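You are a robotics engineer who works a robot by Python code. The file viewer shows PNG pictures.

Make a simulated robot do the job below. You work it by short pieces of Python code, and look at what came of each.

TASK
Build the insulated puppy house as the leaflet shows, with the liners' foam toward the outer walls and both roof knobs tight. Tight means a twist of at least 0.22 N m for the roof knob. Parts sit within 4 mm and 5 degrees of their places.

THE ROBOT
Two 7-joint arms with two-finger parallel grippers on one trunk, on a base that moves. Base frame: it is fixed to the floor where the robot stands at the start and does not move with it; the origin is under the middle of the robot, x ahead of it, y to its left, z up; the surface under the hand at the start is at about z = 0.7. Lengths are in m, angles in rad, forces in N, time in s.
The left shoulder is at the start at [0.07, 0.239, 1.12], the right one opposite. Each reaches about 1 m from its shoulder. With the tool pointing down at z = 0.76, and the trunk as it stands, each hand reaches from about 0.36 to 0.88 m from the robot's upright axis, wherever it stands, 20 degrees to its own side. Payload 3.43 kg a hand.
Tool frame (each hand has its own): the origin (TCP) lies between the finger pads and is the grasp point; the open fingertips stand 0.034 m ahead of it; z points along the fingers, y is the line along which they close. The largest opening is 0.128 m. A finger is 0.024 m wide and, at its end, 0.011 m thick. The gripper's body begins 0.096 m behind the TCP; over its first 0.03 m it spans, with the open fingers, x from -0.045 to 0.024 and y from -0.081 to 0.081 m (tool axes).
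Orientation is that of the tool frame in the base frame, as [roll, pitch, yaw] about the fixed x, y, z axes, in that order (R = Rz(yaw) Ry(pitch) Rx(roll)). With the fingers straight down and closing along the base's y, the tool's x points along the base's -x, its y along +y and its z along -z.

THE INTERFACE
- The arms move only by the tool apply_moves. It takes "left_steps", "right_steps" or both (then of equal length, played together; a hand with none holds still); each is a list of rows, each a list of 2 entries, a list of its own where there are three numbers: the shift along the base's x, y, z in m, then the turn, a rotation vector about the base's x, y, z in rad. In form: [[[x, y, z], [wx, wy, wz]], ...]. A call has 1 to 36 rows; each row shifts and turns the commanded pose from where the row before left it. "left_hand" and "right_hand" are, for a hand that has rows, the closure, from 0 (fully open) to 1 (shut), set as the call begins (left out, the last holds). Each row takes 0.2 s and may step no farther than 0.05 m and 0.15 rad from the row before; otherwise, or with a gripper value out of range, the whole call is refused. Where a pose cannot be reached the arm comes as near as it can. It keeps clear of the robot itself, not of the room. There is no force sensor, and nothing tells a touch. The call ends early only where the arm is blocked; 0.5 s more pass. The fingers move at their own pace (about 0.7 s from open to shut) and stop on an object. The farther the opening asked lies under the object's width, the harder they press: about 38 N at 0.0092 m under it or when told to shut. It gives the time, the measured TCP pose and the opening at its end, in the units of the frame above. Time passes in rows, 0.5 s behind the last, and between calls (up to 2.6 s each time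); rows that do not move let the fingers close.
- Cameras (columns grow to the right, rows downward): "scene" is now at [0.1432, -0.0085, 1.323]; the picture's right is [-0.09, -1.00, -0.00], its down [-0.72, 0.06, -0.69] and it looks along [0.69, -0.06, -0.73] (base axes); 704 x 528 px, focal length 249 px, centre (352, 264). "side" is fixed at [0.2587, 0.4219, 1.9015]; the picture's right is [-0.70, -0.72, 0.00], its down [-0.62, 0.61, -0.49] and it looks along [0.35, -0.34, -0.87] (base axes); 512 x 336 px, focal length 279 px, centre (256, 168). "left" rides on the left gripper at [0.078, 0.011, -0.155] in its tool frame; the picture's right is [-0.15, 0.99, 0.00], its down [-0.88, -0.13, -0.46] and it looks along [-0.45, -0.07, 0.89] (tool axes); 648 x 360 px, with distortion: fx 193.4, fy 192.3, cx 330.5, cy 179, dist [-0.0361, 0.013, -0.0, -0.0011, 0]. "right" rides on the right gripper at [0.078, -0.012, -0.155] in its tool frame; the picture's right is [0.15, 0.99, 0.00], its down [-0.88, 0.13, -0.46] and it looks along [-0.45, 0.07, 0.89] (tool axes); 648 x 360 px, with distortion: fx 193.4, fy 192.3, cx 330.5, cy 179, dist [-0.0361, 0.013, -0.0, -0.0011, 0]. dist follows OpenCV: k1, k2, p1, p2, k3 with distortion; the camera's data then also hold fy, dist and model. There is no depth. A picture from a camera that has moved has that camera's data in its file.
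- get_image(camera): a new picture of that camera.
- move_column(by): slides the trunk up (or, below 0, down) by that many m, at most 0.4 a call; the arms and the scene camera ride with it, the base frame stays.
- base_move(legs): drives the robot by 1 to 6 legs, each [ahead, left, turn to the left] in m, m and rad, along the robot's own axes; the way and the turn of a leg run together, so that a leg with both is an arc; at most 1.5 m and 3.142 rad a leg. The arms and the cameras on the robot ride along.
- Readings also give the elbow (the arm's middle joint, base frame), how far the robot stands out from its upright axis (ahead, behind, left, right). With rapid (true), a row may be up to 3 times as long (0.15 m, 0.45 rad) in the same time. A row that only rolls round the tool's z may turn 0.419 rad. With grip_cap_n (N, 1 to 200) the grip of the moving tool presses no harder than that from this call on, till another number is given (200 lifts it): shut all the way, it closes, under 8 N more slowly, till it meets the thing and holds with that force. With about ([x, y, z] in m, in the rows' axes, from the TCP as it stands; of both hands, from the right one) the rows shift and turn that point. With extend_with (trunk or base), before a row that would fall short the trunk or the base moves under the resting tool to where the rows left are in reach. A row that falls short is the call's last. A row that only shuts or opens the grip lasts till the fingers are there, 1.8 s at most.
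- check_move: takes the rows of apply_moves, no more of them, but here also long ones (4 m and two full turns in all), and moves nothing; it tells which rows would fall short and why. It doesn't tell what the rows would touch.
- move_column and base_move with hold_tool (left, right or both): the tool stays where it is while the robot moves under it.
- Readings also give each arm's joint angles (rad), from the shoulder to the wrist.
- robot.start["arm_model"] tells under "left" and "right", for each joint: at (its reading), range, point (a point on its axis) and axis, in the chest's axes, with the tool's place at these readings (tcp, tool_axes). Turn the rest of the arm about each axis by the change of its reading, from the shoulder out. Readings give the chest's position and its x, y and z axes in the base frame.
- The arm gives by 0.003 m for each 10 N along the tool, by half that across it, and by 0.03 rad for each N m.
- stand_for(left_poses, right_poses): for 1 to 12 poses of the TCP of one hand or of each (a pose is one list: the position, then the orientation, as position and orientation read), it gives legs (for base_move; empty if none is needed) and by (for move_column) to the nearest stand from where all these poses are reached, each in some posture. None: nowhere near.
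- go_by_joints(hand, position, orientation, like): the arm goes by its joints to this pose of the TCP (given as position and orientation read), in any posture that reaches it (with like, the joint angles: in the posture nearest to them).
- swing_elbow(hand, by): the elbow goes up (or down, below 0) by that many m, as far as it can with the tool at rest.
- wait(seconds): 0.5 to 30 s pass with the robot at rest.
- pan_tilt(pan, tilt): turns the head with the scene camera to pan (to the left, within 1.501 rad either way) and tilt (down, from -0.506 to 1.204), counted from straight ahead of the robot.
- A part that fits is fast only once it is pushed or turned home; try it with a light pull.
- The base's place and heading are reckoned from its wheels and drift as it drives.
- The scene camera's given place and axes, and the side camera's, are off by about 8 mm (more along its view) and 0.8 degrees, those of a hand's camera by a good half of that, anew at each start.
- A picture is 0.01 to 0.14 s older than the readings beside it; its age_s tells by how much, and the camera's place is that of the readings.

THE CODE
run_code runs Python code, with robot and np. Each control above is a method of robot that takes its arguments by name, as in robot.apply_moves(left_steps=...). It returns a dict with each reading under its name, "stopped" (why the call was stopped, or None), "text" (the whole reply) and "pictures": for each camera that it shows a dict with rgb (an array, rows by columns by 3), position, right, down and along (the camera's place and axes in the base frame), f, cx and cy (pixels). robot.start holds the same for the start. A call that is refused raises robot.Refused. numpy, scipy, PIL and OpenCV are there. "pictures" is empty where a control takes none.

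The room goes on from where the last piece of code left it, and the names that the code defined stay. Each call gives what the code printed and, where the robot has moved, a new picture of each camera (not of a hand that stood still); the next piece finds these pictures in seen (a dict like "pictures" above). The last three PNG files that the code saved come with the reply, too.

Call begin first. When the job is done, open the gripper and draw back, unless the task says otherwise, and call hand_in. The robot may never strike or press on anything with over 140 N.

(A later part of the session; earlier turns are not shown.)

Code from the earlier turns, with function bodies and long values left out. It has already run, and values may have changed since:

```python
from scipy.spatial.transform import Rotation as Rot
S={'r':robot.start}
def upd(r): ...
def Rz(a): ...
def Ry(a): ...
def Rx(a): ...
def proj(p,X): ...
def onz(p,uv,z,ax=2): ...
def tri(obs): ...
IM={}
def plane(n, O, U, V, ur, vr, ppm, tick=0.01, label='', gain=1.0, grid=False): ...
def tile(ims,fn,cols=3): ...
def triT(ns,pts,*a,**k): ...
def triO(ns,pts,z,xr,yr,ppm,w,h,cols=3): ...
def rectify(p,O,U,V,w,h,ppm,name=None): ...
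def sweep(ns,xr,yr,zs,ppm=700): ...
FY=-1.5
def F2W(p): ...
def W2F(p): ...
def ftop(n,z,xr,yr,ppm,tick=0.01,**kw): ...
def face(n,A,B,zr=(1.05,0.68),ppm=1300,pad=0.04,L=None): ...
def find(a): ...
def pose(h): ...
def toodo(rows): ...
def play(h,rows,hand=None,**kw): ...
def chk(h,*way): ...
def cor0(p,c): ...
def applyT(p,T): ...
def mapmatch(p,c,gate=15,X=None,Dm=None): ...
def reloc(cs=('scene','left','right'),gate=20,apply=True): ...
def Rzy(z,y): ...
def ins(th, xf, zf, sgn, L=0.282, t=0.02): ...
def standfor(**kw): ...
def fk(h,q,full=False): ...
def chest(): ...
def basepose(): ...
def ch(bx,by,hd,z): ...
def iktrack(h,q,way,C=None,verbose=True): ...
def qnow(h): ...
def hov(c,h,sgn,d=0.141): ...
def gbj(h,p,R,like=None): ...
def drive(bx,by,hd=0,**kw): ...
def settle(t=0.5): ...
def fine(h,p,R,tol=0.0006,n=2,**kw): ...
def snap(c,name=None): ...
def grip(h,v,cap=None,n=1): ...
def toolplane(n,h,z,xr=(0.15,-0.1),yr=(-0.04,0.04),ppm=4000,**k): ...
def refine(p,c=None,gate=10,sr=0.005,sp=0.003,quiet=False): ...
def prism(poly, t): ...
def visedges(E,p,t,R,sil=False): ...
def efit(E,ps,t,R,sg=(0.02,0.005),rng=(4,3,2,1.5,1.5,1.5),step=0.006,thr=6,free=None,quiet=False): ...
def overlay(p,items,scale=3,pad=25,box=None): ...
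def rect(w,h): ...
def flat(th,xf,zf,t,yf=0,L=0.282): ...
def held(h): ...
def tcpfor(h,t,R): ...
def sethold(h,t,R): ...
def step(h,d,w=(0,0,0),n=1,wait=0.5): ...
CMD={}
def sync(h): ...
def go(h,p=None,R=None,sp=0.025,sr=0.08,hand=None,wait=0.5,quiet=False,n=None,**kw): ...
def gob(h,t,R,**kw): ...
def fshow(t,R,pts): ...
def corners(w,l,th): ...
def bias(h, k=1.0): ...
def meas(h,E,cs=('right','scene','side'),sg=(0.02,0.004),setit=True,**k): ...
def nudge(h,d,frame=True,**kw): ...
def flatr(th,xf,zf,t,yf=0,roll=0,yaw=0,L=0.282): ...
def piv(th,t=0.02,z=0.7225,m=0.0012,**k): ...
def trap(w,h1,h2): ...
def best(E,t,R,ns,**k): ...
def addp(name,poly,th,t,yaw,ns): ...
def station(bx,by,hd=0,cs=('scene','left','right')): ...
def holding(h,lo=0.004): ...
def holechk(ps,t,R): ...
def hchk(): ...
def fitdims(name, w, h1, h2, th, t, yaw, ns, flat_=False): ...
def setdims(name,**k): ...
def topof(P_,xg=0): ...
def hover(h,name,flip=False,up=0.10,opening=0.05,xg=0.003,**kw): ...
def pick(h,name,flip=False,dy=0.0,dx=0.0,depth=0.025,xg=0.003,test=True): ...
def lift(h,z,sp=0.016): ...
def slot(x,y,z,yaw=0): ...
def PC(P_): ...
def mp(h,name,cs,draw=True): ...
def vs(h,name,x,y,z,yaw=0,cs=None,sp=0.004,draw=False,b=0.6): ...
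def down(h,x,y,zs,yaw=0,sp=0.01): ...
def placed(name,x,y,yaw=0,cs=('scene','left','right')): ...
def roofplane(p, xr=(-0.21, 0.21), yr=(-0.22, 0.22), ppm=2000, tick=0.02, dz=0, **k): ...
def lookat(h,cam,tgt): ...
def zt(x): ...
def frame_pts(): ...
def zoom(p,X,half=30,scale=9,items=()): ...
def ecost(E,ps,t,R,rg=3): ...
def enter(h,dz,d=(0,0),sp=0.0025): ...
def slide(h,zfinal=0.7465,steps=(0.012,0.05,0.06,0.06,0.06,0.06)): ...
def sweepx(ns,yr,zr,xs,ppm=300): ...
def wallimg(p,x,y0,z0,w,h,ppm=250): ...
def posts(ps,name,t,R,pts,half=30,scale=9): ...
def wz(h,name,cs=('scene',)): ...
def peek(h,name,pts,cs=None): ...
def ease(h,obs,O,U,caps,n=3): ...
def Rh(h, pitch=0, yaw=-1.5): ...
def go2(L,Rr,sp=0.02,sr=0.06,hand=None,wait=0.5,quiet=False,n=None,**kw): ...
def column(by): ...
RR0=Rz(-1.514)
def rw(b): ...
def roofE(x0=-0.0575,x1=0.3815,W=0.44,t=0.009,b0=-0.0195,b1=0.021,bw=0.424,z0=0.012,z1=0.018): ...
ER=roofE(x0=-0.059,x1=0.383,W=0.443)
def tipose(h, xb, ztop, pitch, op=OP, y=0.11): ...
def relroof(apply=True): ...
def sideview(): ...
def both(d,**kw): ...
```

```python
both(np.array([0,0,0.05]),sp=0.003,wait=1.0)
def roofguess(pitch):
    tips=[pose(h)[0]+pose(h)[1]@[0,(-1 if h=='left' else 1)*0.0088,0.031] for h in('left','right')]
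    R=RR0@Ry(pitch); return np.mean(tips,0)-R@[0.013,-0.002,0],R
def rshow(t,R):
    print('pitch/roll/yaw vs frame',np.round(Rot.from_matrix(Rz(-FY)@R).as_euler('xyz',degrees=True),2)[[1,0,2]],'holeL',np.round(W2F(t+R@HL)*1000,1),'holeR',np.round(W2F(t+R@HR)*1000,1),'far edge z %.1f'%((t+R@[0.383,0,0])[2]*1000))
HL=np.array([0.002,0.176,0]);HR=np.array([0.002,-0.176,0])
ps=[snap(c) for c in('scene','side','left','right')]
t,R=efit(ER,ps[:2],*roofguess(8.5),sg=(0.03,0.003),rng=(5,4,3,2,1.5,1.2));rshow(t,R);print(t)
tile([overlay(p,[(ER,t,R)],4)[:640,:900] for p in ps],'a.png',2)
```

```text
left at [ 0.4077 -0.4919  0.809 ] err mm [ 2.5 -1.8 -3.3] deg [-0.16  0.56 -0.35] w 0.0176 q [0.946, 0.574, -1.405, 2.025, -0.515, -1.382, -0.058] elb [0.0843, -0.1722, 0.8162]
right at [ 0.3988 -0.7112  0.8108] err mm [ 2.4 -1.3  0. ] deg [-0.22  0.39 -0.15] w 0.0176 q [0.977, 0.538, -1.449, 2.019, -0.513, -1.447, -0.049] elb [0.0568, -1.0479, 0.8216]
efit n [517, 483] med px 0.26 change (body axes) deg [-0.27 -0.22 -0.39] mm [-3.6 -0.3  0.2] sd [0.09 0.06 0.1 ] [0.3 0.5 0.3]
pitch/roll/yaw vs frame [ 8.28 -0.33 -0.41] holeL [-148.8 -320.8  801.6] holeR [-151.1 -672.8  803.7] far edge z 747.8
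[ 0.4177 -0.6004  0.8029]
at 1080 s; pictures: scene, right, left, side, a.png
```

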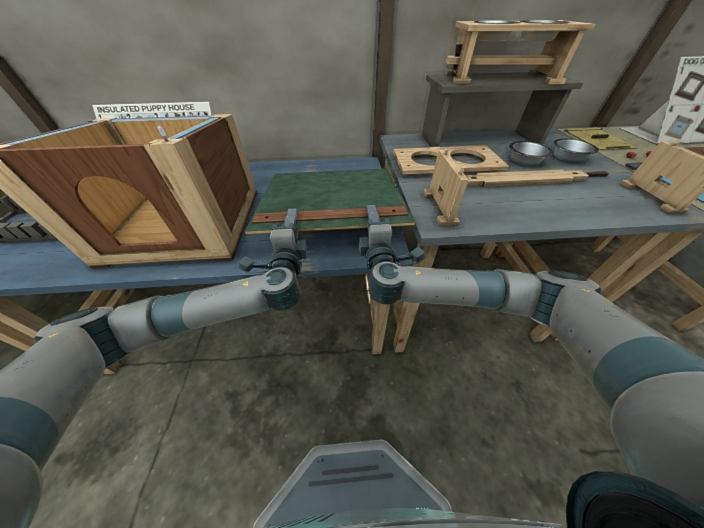

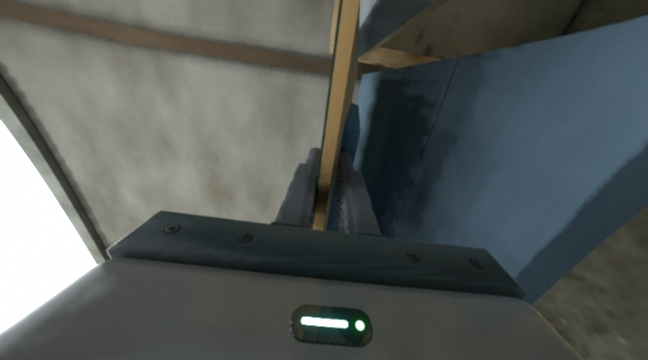

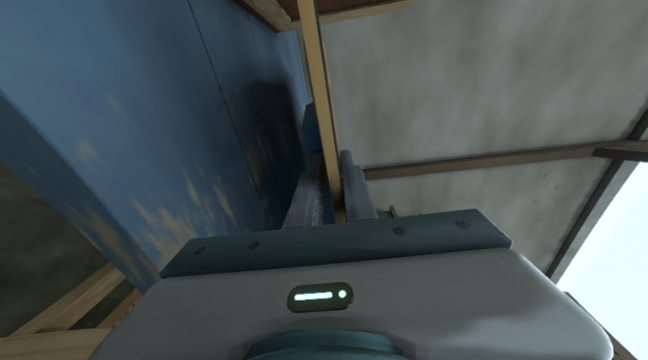

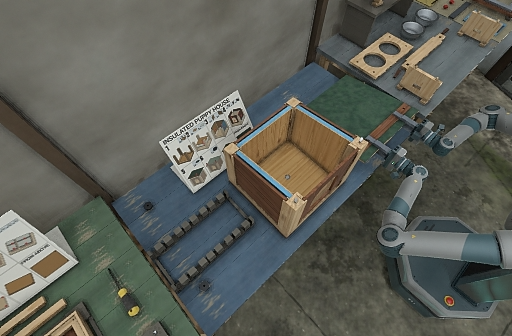

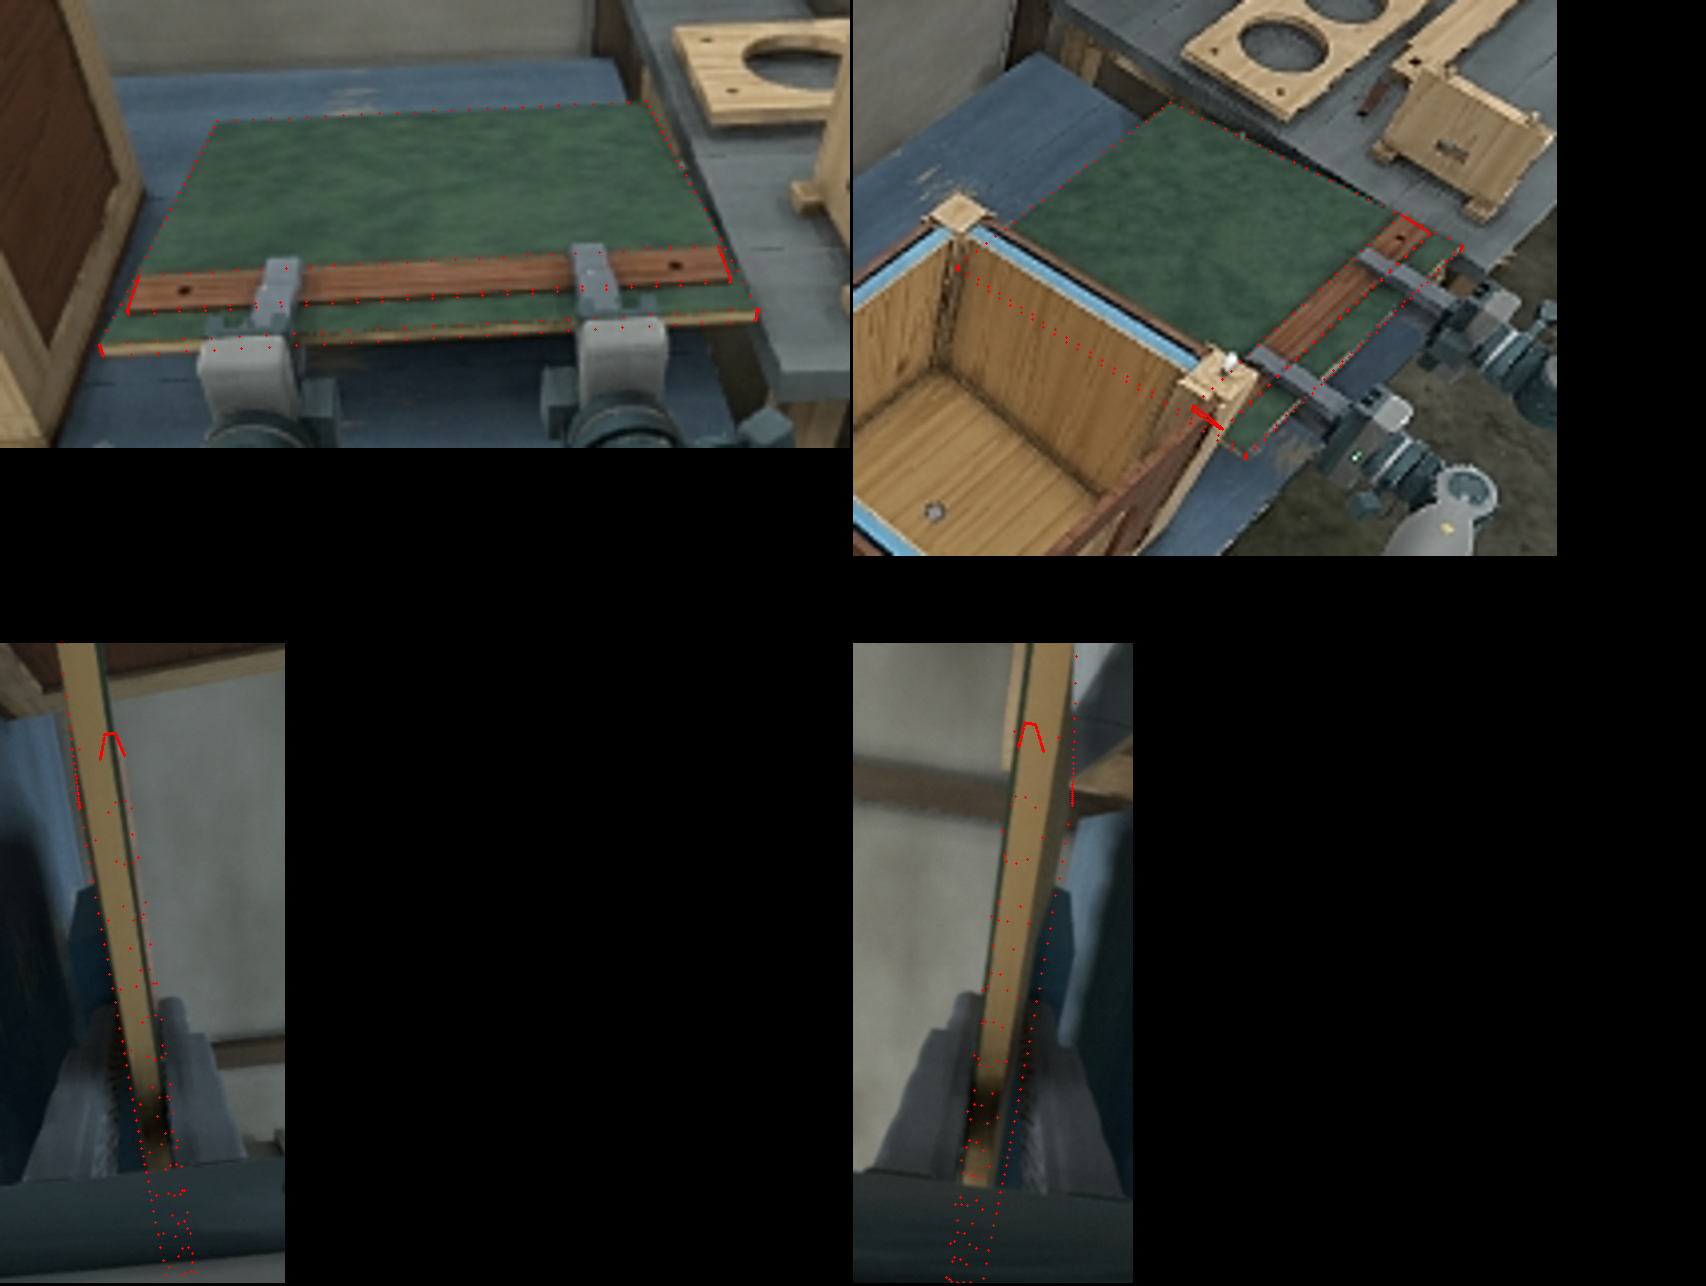

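```python
def hframe():
    pl,Rl=pose('left');pr,Rr=pose('right');y=(pl-pr)/np.linalg.norm(pl-pr);x=Rl[:,2]+Rr[:,2];x-=y*(x@y);x/=np.linalg.norm(x)
    return (pl+pr)/2,np.stack([x,y,np.cross(x,y)],1)
def setroof(t,R):
    p,H=hframe();S['roof']=(H.T@(t-p),H.T@R);print('roof in hands',np.round(S['roof'][0]*1000,1),np.round(Rot.from_matrix(S['roof'][1]).as_rotvec(degrees=True),2))
def roofnow():
    p,H=hframe();return p+H@S['roof'][0],H@S['roof'][1]
setroof(t,R)
C0={h:CMD[h] for h in CMD}
column(0.305)
holding('left',0.012);holding('right',0.012)
both(Rz(-1.5)@[-0.12,0,0],sp=0.006,wait=1.0)
rshow(*roofnow());print(roofnow()[0],basepose())
```

```text
roof in hands [14.6  1.8 -6.6] [0.1  6.81 0.45]
chest [-0.2955 -0.593   1.3373] [ 0.4081 -0.4914  1.1145] [ 0.3979 -0.7104  1.1137] [-0.817, 0.123]
left at [ 0.2843 -0.4896  1.1172] err mm [-3.8 -1.3  2.7] deg [-0.05  0.12  0.29] w 0.0176 q [0.829, 0.599, -1.48, 2.337, -0.675, -1.649, -0.157] elb [0.0494, -0.162, 1.0879]
right at [ 0.2771 -0.7089  1.1161] err mm [-0.9 -1.6  2.4] deg [-0.17  0.    0.17] w 0.0176 q [0.888, 0.555, -1.553, 2.328, -0.668, -1.726, -0.14] elb [0.0342, -1.0503, 1.0955]
pitch/roll/yaw vs frame [7.93 0.43 0.11] holeL [-272.7 -321.5 1110.8] holeR [-272.4 -673.4 1108.2] far edge z 1056.9
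[ 0.2952 -0.5979  1.1098] [-0.3046 -0.5946 -1.1193]
at 1091 s; pictures: scene, right, left, side
```

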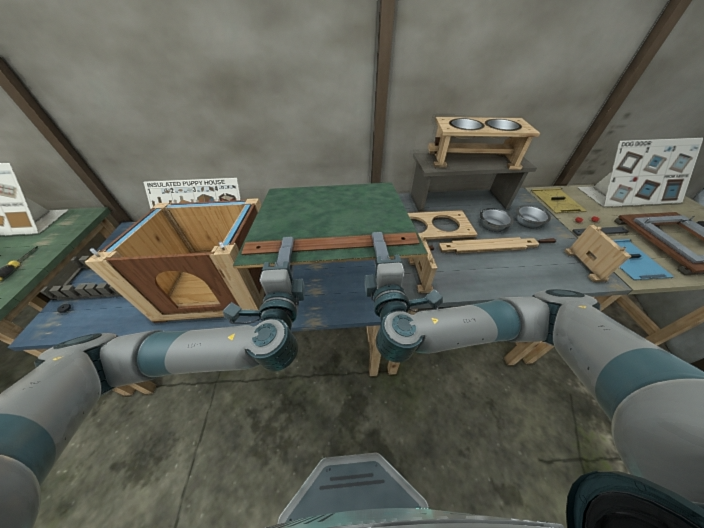

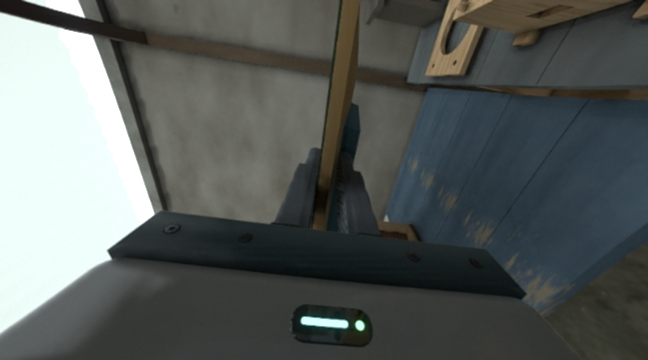

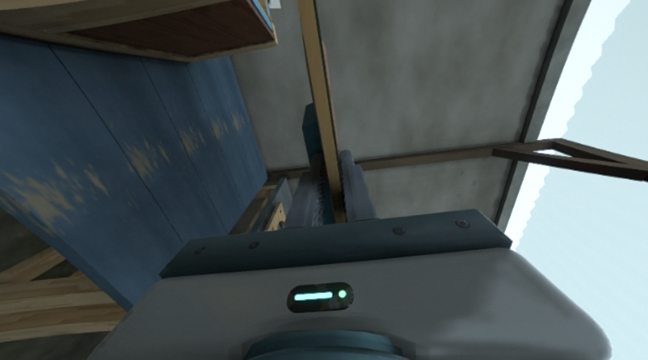

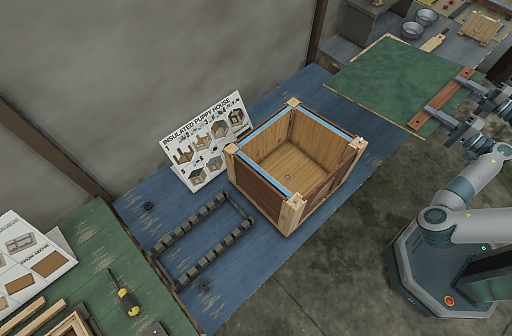

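```python
upd(robot.base_move(legs=[[0.108,0,0],[0,0.495,0]])); settle(1.0); holding('left',0.012);holding('right',0.012)
reloc(('scene',),gate=25);reloc(('scene',),gate=6);sync('left');sync('right');print(basepose())
def mroof(draw=True,setit=True):
    ps=[refine(snap('scene')),snap('side')]
    t,R=efit(ER,ps,*roofnow(),sg=(0.02,0.004),rng=(4,3,2,1.5,1.2,1.2));rshow(t,R)
    if setit: setroof(t,R)
    ps+=[snap('left'),snap('right')]
    if draw: tile([overlay(p,[(ER,t,R)],4)[:640,:900] for p in ps[:2]],'a.png',2)
    return t,R,ps
t,R,ps=mroof()
```

```text
reloc n [126] med px 0.15 yaw deg 0.383 shift mm [-0.21 -5.95]
reloc n [125] med px 0.13 yaw deg -0.003 shift mm [-0.01 -0.03]
[-0.1787 -0.0857 -1.4846]
refine scene inl 105 / 128 rot [-0.01 -0.04 -0.02] pos [-1.3  0.1 -0.1]
efit n [505, 583] med px 0.27 change (body axes) deg [-0.26 -0.02 -0.46] mm [ 0.7  0.1 -0.7] sd [0.08 0.06 0.07] [0.3 0.3 0.3]
pitch/roll/yaw vs frame [ 7.95 -0.08 -0.33] holeL [-161.7  189.4 1107.3] holeR [-163.7 -162.6 1107.8] far edge z 1054.9
roof in hands [15.2  1.9 -7.4] [-0.18  6.79  0.01]
at 1097 s; pictures: scene, right, left, side, a.png
```

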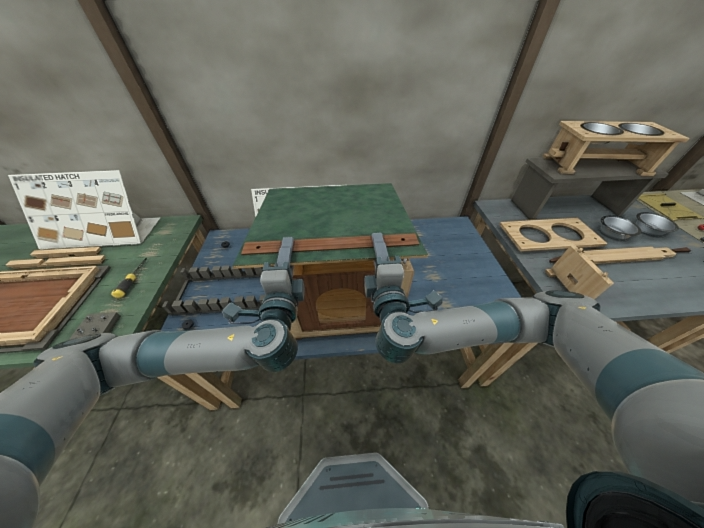

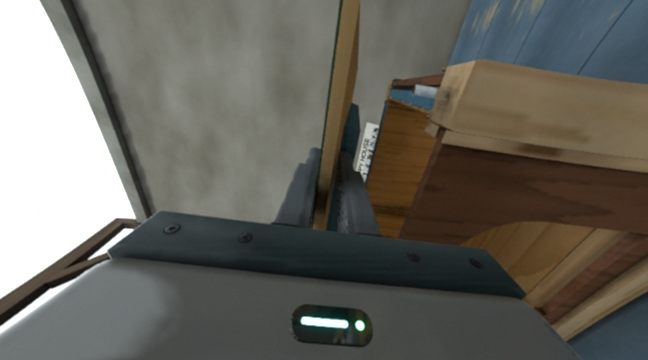

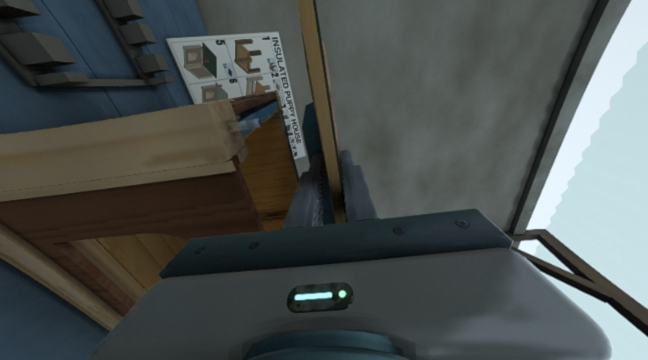

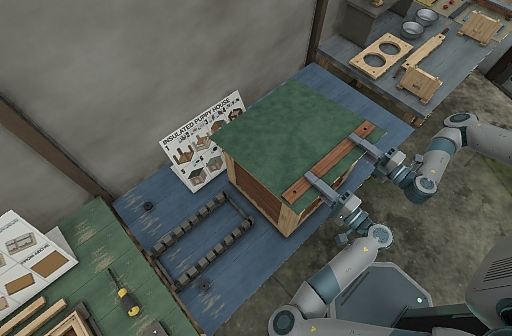

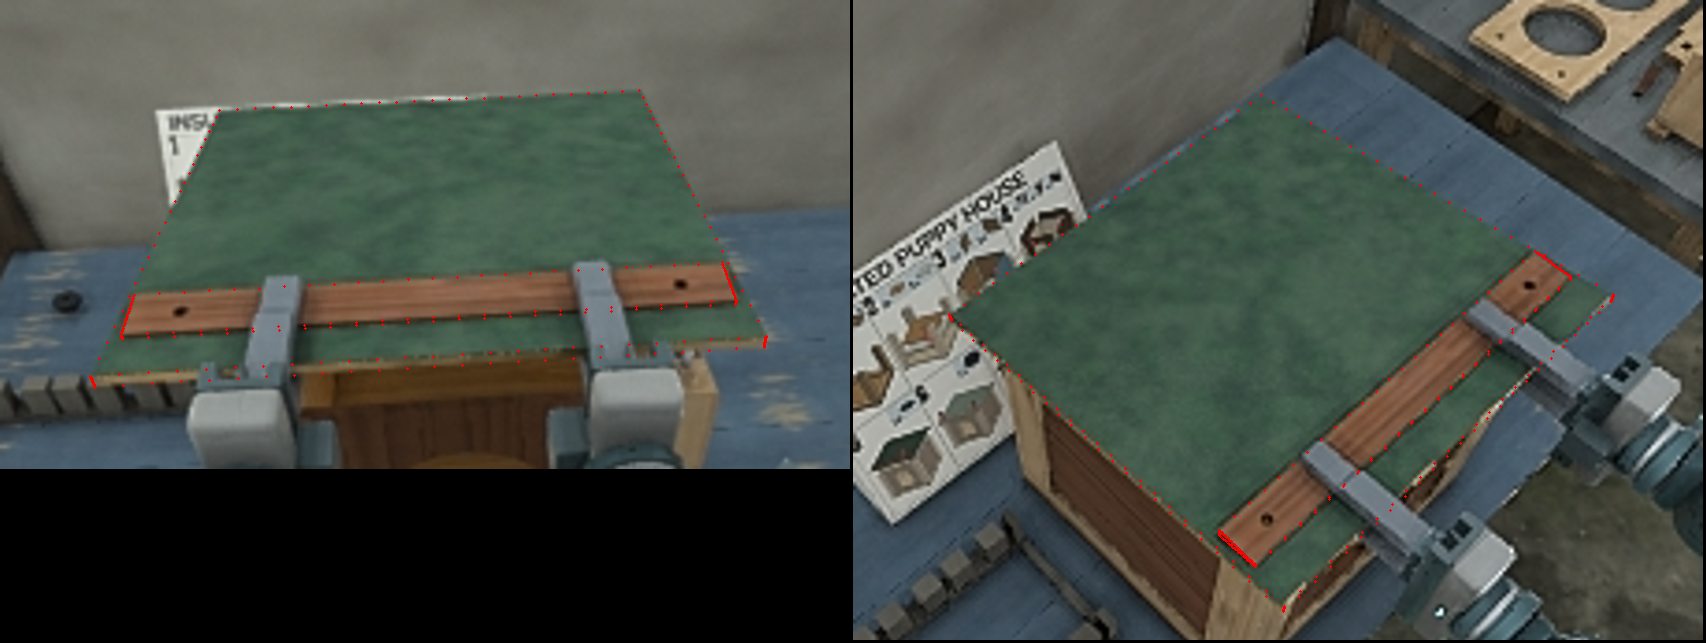

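```python
STL=F2W([-0.1654,0.1758,1.057]);STR=F2W([-0.1654,-0.1758,1.057]);SL=7.86
def rtarget(z,dx=0,dy=0,pitch=SL,yaw=0,roll=0):
    R=Rz(FY+yaw)@Rx(roll)@Ry(pitch); return F2W([-0.1654+dx,dy,z])-R@[0.002,0,0],R
def gor(t1,R1,cur=None,**kw):
    t0,R0=cur or roofnow(); Q=R1@R0.T
    go2(*[(t1+Q@(CMD[h][0]-t0),Q@CMD[h][1]) for h in('left','right')],**kw)
gor(*rtarget(1.068),cur=(t,R),sp=0.004,sr=0.01)
t,R,ps=mroof(False)
def blob(p,X,dark=True,r=4):
    u=proj(p,X)[0];g=np.asarray(p['rgb']).astype(float)[...,0]
    for _ in range(3):
        x0,y0=int(round(u[0])),int(round(u[1]));w=g[y0-r:y0+r+1,x0-r:x0+r+1];yy,xx=np.mgrid[y0-r:y0+r+1,x0-r:x0+r+1]
        m=np.hypot(xx-u[0],yy-u[1]);bg=np.median(w[(m>r-1.2)&(m<=r)]);d=np.clip((bg-w) if dark else (w-bg),0,None);d=np.clip(d-0.25*d[m<r-1].max(),0,None)*(m<=r-0.5)
        u=np.array([(d*xx).sum(),(d*yy).sum()])/d.sum()
    return u
def holes(t,R,ps):
    for s in(1,-1):
        X=t+R@[0,s*0.176,0.015];uv=[blob(p,X) for p in ps[:2]]
        Y,res=tri(list(zip(ps[:2],uv)));print('hole top tri',np.round(W2F(Y)*1000,1),res,'model',np.round(W2F(X)*1000,1),'side@z',np.round(W2F(onz(ps[1],uv[1],X[2]))*1000,1),'scene@z',np.round(W2F(onz(ps[0],uv[0],X[2]))*1000,1))
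holes(t,R,ps)
def studview(ps):
    ims=[]
    for p,s in((ps[2],1),(ps[3],-1)):
        ims.append(plane(p,F2W([-0.1654,0,1.057]),Rz(FY)[:,1],[0,0,1],(s*0.176+0.045,s*0.176-0.045),(0.035,-0.045),7000,0.005,gain=1.6))
    return ims
ims=studview(ps)
for n,s in(('hl1',1),('hr1',-1)):
    ims.append(plane(n,rw([0,0,0]),RR0[:,1],[0,0,1],(s*0.176+0.045,s*0.176-0.045),(0.045,-0.01),7000,0.005,gain=1.6))
tile(ims,'a.png',2)
for h,n,p in(('left','hl1',ps[2]),('right','hr1',ps[3])):
    t0,R0=IM[n]['tcp'][h];t1,R1=p['tcp'][h];s=1 if h=='left' else -1
    print(h,'hole by this hand',np.round(W2F(t1+R1@R0.T@(rw([0,s*0.176,0.015])-t0))*1000,1))
```

```text
left at [0.4028 0.0043 1.0748] err mm [-0.3  0.  -1.5] deg [-0.19 -0.02  0.14] w 0.0176 q [0.764, 0.562, -1.511, 2.257, -0.759, -1.628, -0.126] elb [0.1777, 0.3364, 1.067]
right at [ 0.3955 -0.2149  1.075 ] err mm [-1.8 -0.8 -0.6] deg [-0.02  0.03  0.03] w 0.0176 q [0.822, 0.599, -1.587, 2.271, -0.747, -1.651, -0.056] elb [0.1397, -0.553, 1.0819]
refine scene inl 113 / 136 rot [-0.    0.   -0.01] pos [-0.2  0.   0.5]
efit n [506, 567] med px 0.25 change (body axes) deg [0.37 0.21 0.44] mm [-0.6  0.4  1.9] sd [0.09 0.06 0.07] [0.3 0.3 0.3]
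pitch/roll/yaw vs frame [8.06 0.2  0.02] holeL [-166.7  175.8 1069.6] holeR [-166.7 -176.2 1068.4] far edge z 1015.5
roof in hands [14.8  2.3 -5.4] [0.21 6.99 0.42]
hole top tri [-164.9  176.1 1083.1] [[-0.1, 0.2], [0.0, -0.2]] model [-166.6  175.8 1084.7] side@z [-165.7  177.2 1084.7] scene@z [-166.   175.1 1084.7]
hole top tri [-165.4 -176.9 1081.7] [[-0.1, 0.2], [0.0, -0.2]] model [-166.6 -176.2 1083.5] side@z [-166.1 -174.7 1083.5] scene@z [-166.7 -176.7 1083.5]
left hole by this hand [-167.2  175.1 1075.5]
right hole by this hand [-168.  -177.7 1073. ]
at 1100 s; pictures: scene, right, left, side, a.png
```

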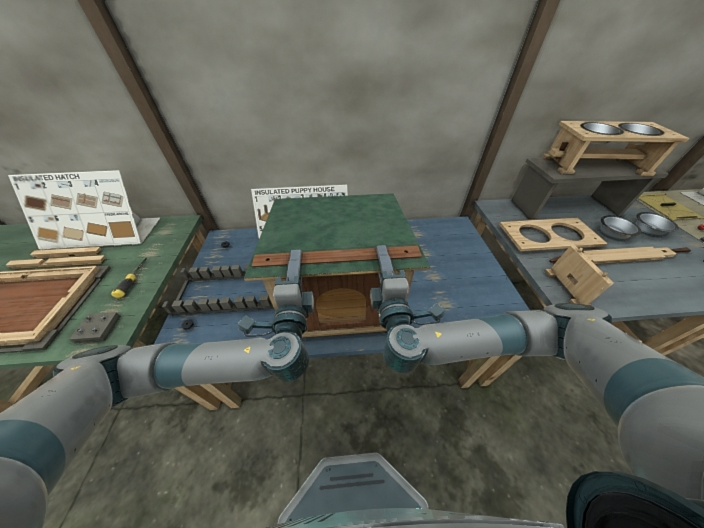

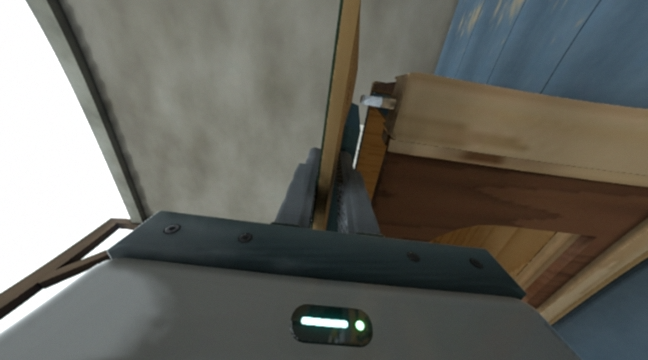

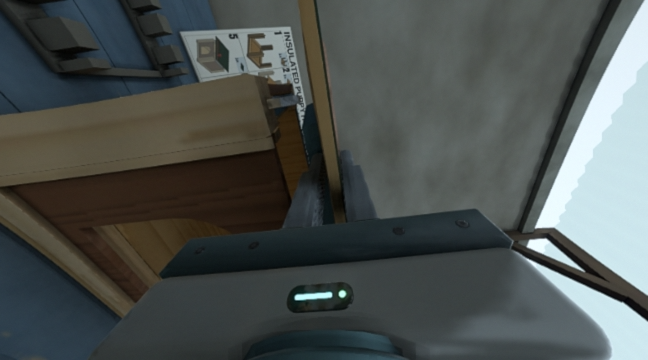

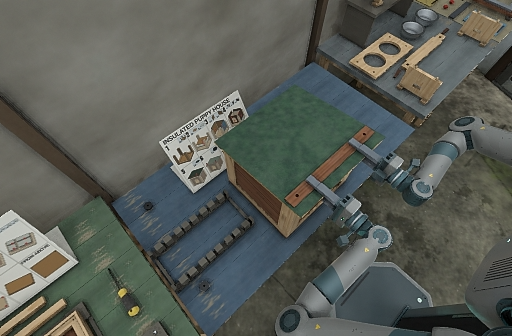

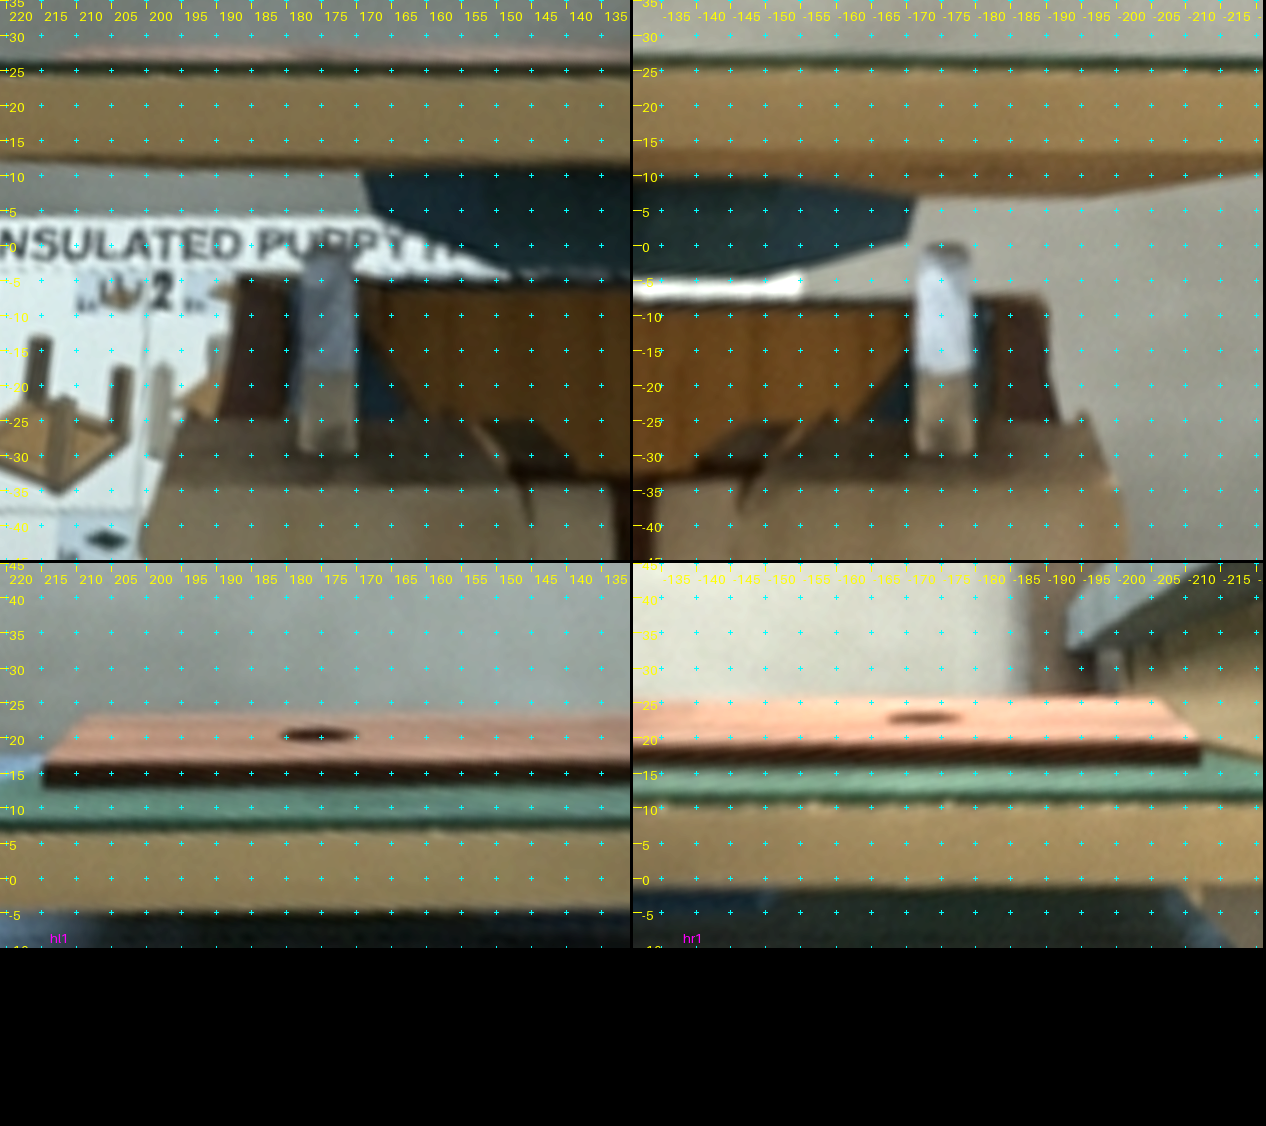

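```python
both(Rz(FY)@[0.0006,-0.0004,-0.009],sp=0.002)
def look():
    t,R,ps=mroof(False); holes(t,R,ps); tile(studview(ps),'a.png',2)
    for h,n,p,yy in(('left','hl1',ps[2],0.1755),('right','hr1',ps[3],-0.1725)):
        t0,R0=IM[n]['tcp'][h];t1,R1=p['tcp'][h]
        print(h,'hole by this hand',np.round(W2F(t1+R1@R0.T@(rw([0,yy,0.015])-t0))*1000,1))
    return t,R,ps
t,R,ps=look()
```

```text
left at [0.404  0.0031 1.066 ] err mm [ 0.3 -0.8 -1.3] deg [-0.36  0.09  0.08] w 0.0176 q [0.764, 0.562, -1.531, 2.232, -0.77, -1.621, -0.096] elb [0.1777, 0.3364, 1.067]
right at [ 0.3973 -0.2146  1.0669] err mm [-0.6 -0.1  0.3] deg [-0.25  0.03 -0.2 ] w 0.0176 q [0.833, 0.597, -1.616, 2.25, -0.754, -1.658, -0.028] elb [0.1424, -0.5527, 1.0818]
refine scene inl 116 / 131 rot [-0.01 -0.04 -0.02] pos [-1.4  0.   0.2]
efit n [520, 589] med px 0.27 change (body axes) deg [-0.2  -0.12 -0.49] mm [ 0.2  0.7 -1.3] sd [0.09 0.06 0.07] [0.3 0.4 0.3]
pitch/roll/yaw vs frame [ 8.   -0.26 -0.33] holeL [-164.3  176.1 1058.5] holeR [-166.2 -175.9 1060. ] far edge z 1006.2
roof in hands [14.8  2.9 -6.6] [-0.01  6.87 -0.06]
hole top tri [-163.   175.8 1072.9] [[-0.1, 0.1], [0.0, -0.1]] model [-164.2  176.1 1073.6] side@z [-163.4  176.4 1073.6] scene@z [-163.3  175.4 1073.6]
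hole top tri [-164.4 -177.9 1072.5] [[-0.1, 0.1], [0.0, -0.1]] model [-166.1 -175.9 1075.2] side@z [-165.2 -175.1 1075.2] scene@z [-166.7 -177.3 1075.2]
left hole by this hand [-166.   173.5 1066.5]
right hole by this hand [-166.5 -174.  1065.2]
at 1102 s; pictures: scene, right, left, side, a.png
```

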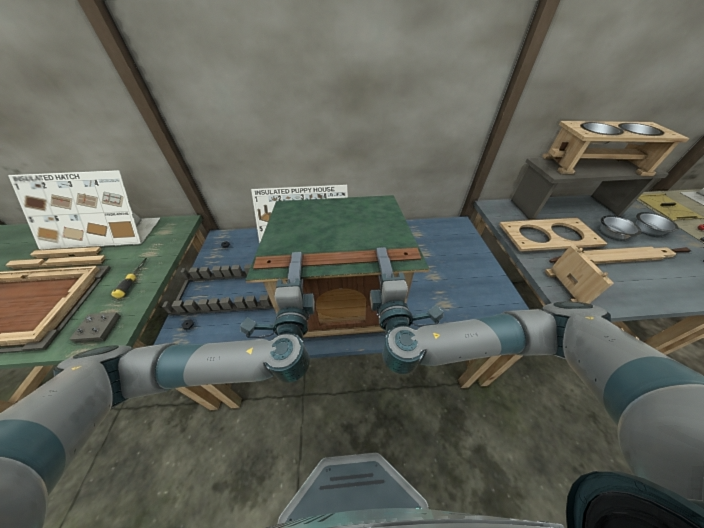

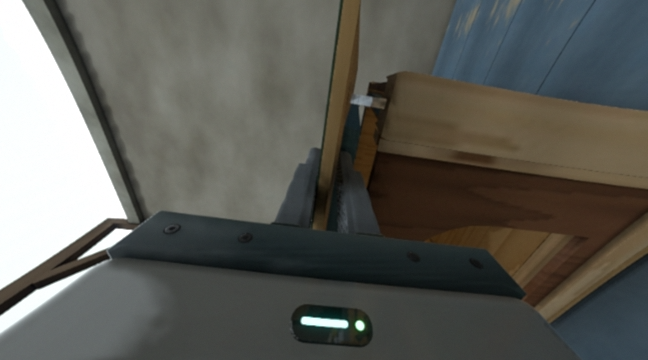

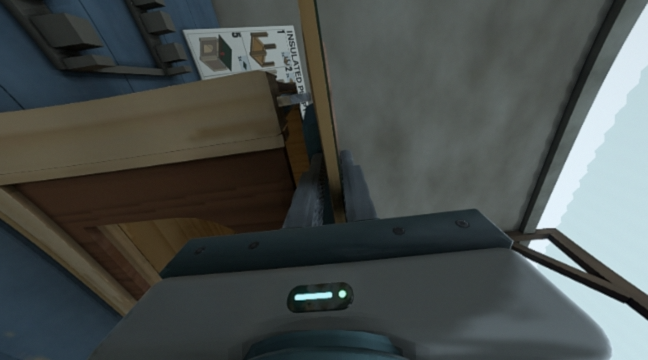

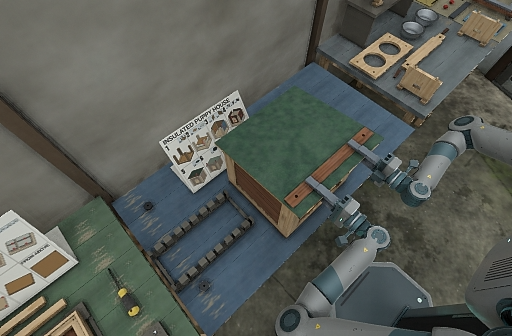

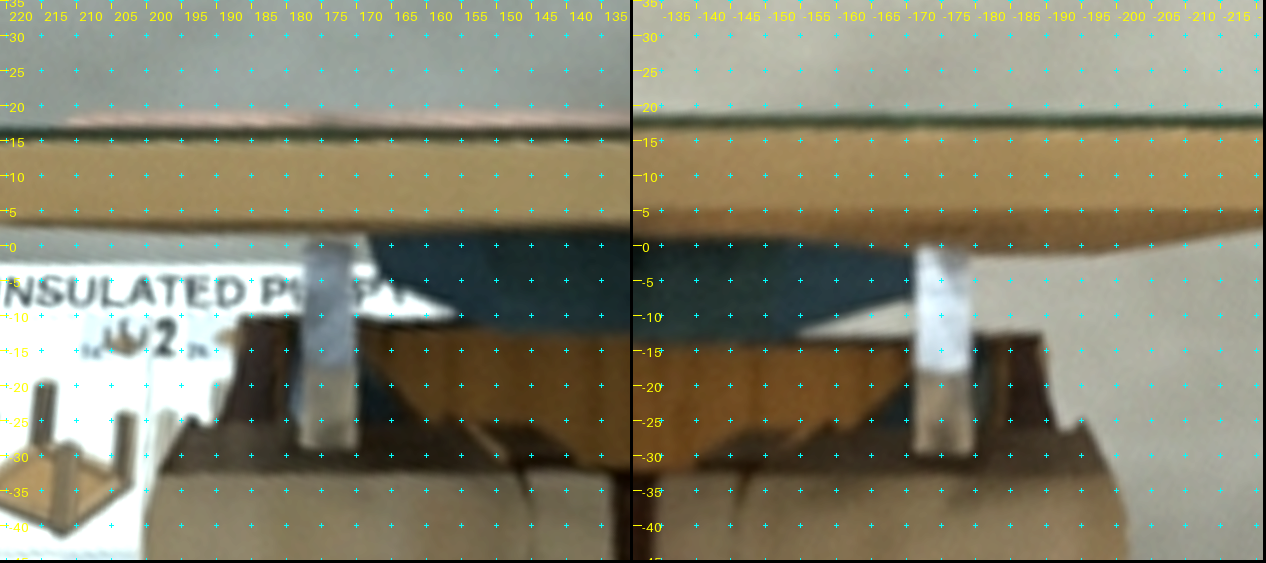

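```python
gor(*rtarget(1.0595,dx=-0.0002,dy=-0.0001,pitch=8.0,yaw=0.0,roll=0),cur=(t,R),sp=0.002,sr=0.01,quiet=True)
t,R,ps=mroof(False); holes(t,R,ps)
both(np.array([0,0,-0.008]),sp=0.0015)
t,R,ps=look()
```

```text
refine scene inl 112 / 133 rot [ 0.   -0.   -0.01] pos [-0.7 -0.   0.4]
efit n [512, 584] med px 0.28 change (body axes) deg [-0.27  0.07  0.36] mm [ 0.   1.3 -0.3] sd [0.09 0.06 0.08] [0.3 0.4 0.3]
pitch/roll/yaw vs frame [ 8.1  -0.07 -0.14] holeL [-164.9  175.7 1059.3] holeR [-165.7 -176.3 1059.7] far edge z 1005.8
roof in hands [14.8  4.2 -6.9] [-0.26  6.94  0.32]
hole top tri [-163.5  174.8 1073.6] [[-0.1, 0.2], [0.0, -0.2]] model [-164.8  175.7 1074.4] side@z [-164.   175.5 1074.4] scene@z [-163.8  174.3 1074.4]
hole top tri [-164.1 -178.4 1072.3] [[-0.1, 0.1], [0.0, -0.1]] model [-165.6 -176.3 1074.9] side@z [-164.8 -175.7 1074.9] scene@z [-166.1 -177.8 1074.9]
left at [0.4034 0.0028 1.0585] err mm [ 0.6 -0.8 -1.5] deg [0.01 0.03 0.19] w 0.0176 q [0.754, 0.559, -1.536, 2.222, -0.782, -1.621, -0.096] elb [0.1733, 0.3385, 1.0602]
right at [ 0.3971 -0.2153  1.0575] err mm [-1.  -0.4 -0.8] deg [ 0.19  0.2  -0.16] w 0.0176 q [0.819, 0.6, -1.62, 2.232, -0.768, -1.637, -0.002] elb [0.1363, -0.5551, 1.0813]
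refine scene inl 128 / 155 rot [ 0.01 -0.02 -0.  ] pos [-0.8 -0.2  0.2]
efit n [501, 609] med px 0.26 change (body axes) deg [ 0.28 -0.04 -0.19] mm [-0.3 -0.2  0.9] sd [0.09 0.06 0.07] [0.3 0.3 0.3]
pitch/roll/yaw vs frame [8.09 0.29 0.02] holeL [-165.8  176.8 1052.3] holeR [-165.9 -175.2 1050.5] far edge z 997.8
roof in hands [14.7  4.  -6. ] [0.01 6.9  0.12]
hole top tri [-164.3  175.6 1066.7] [[-0.1, 0.2], [0.0, -0.2]] model [-165.6  176.7 1067.4] side@z [-164.8  176.3 1067.4] scene@z [-164.4  175.  1067.4]
hole top tri [-165.  -177.1 1063.4] [[-0.1, 0.2], [0.0, -0.1]] model [-165.7 -175.3 1065.7] side@z [-165.7 -174.6 1065.7] scene@z [-166.6 -176.7 1065.7]
left hole by this hand [-167.   173.2 1059.7]
right hole by this hand [-166.3 -174.5 1055. ]
at 1105 s; pictures: scene, right, left, side, a.png
```

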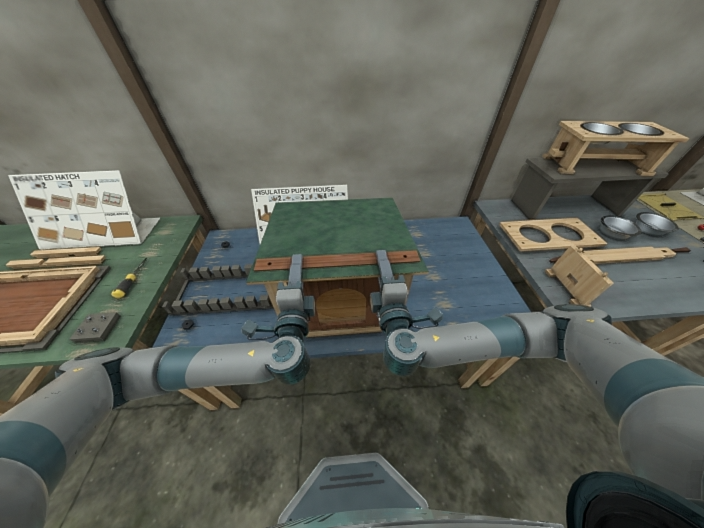

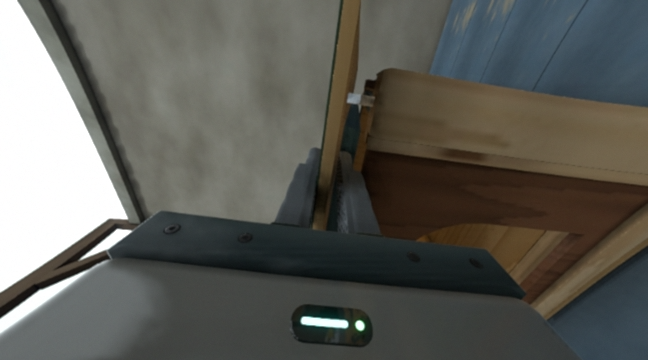

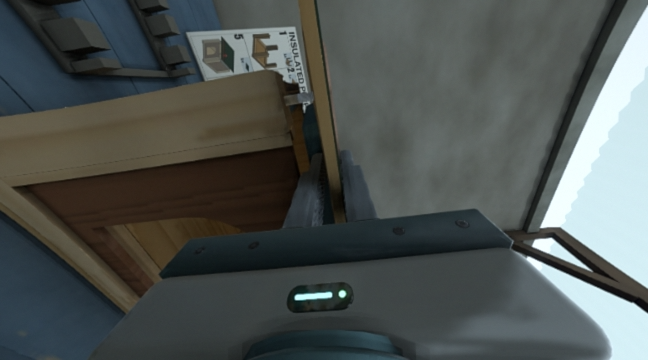

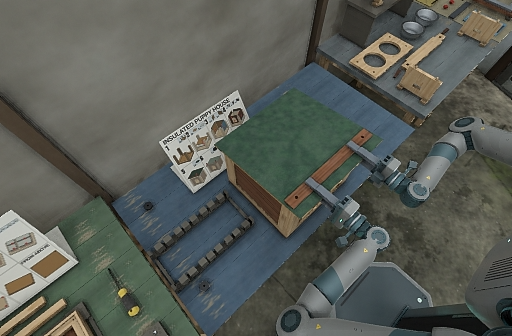

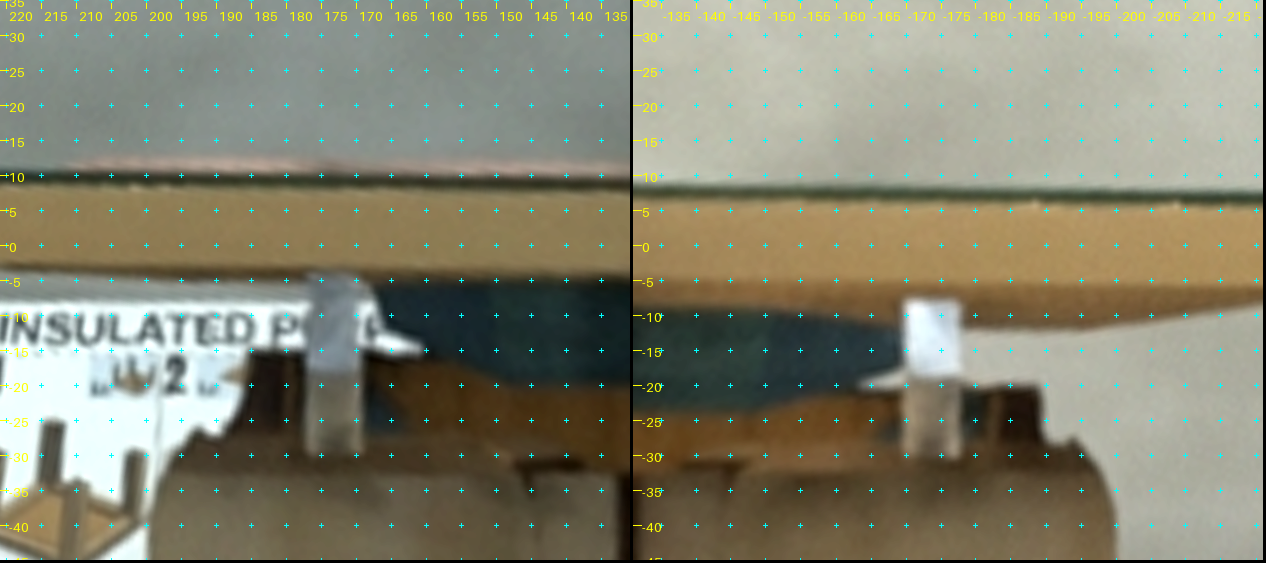

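```python
go2((CMD['left'][0]+[0,0,-0.0105],None),(CMD['right'][0]+[0,0,-0.0085],None),sp=0.002)
t,R,ps=mroof(False)
def pitchby(a,**kw):
    t0,R0=roofnow();c=t0+R0@[0.002,0,0.005];Q=Rz(FY)@Ry(a)@Rz(-FY)
    go2(*[(c+Q@(CMD[h][0]-c),Q@CMD[h][1]) for h in('left','right')],**kw)
pitchby(2.0,sp=0.002,sr=0.004)
t,R,ps=look()
```

```text
left at [0.4038 0.0016 1.0495] err mm [ 1. -2.  0.] deg [-0.44  0.09  0.07] w 0.0176 q [0.74, 0.559, -1.538, 2.199, -0.798, -1.604, -0.072] elb [0.1686, 0.335, 1.0568]
right at [ 0.3976 -0.2154  1.0499] err mm [-0.6 -0.6  0.1] deg [-0.44  0.15  0.07] w 0.0176 q [0.81, 0.602, -1.625, 2.215, -0.778, -1.627, 0.005] elb [0.1344, -0.5527, 1.0795]
refine scene inl 124 / 149 rot [ 0.01 -0.03  0.  ] pos [-1.1 -0.1 -0.2]
efit n [497, 610] med px 0.25 change (body axes) deg [-0.27 -0.07  0.08] mm [ 0.   0.5 -0.7] sd [0.09 0.06 0.07] [0.3 0.4 0.3]
pitch/roll/yaw vs frame [ 8.02 -0.34  0.04] holeL [-165.7  176.6 1041.4] holeR [-165.2 -175.4 1043.4] far edge z 989.3
roof in hands [14.6  4.6 -6.7] [-0.25  6.83  0.21]
left at [0.4036 0.0036 1.0498] err mm [ 0.8  0.  -0.3] deg [-0.52 -0.36  0.09] w 0.0176 q [0.744, 0.56, -1.527, 2.211, -0.759, -1.607, -0.086] elb [0.1696, 0.3381, 1.0582]
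right at [ 0.3957 -0.2162  1.0517] err mm [-2.5 -1.4  1.3] deg [-0.52 -0.36 -0.08] w 0.0176 q [0.813, 0.6, -1.613, 2.229, -0.742, -1.632, -0.01] elb [0.1356, -0.5562, 1.0794]
refine scene inl 129 / 147 rot [0.   0.01 0.  ] pos [-0.3  0.1  0.3]
efit n [495, 626] med px 0.27 change (body axes) deg [0.27 0.08 0.29] mm [ 1.5 -0.1 -0.1] sd [0.09 0.07 0.08] [0.3 0.4 0.3]
pitch/roll/yaw vs frame [ 9.61 -0.41 -0.17] holeL [-164.9  177.  1041.4] holeR [-165.5 -175.  1043.9] far edge z 979.0
roof in hands [16.1  4.5 -7. ] [0.04 6.91 0.48]
hole top tri [-163.5  175.6 1056. ] [[-0.1, 0.1], [-0.0, -0.1]] model [-164.4  177.1 1056.5] side@z [-163.9  176.1 1056.5] scene@z [-163.5  175.3 1056.5]
hole top tri [-163.8 -177.2 1056.8] [[-0.1, 0.1], [0.0, -0.1]] model [-165.  -174.9 1059. ] side@z [-164.5 -174.8 1059. ] scene@z [-165.4 -176.8 1059. ]
left hole by this hand [-166.7  174.  1050. ]
right hole by this hand [-167.7 -175.5 1049.6]
at 1110 s; pictures: scene, right, left, side, a.png
```

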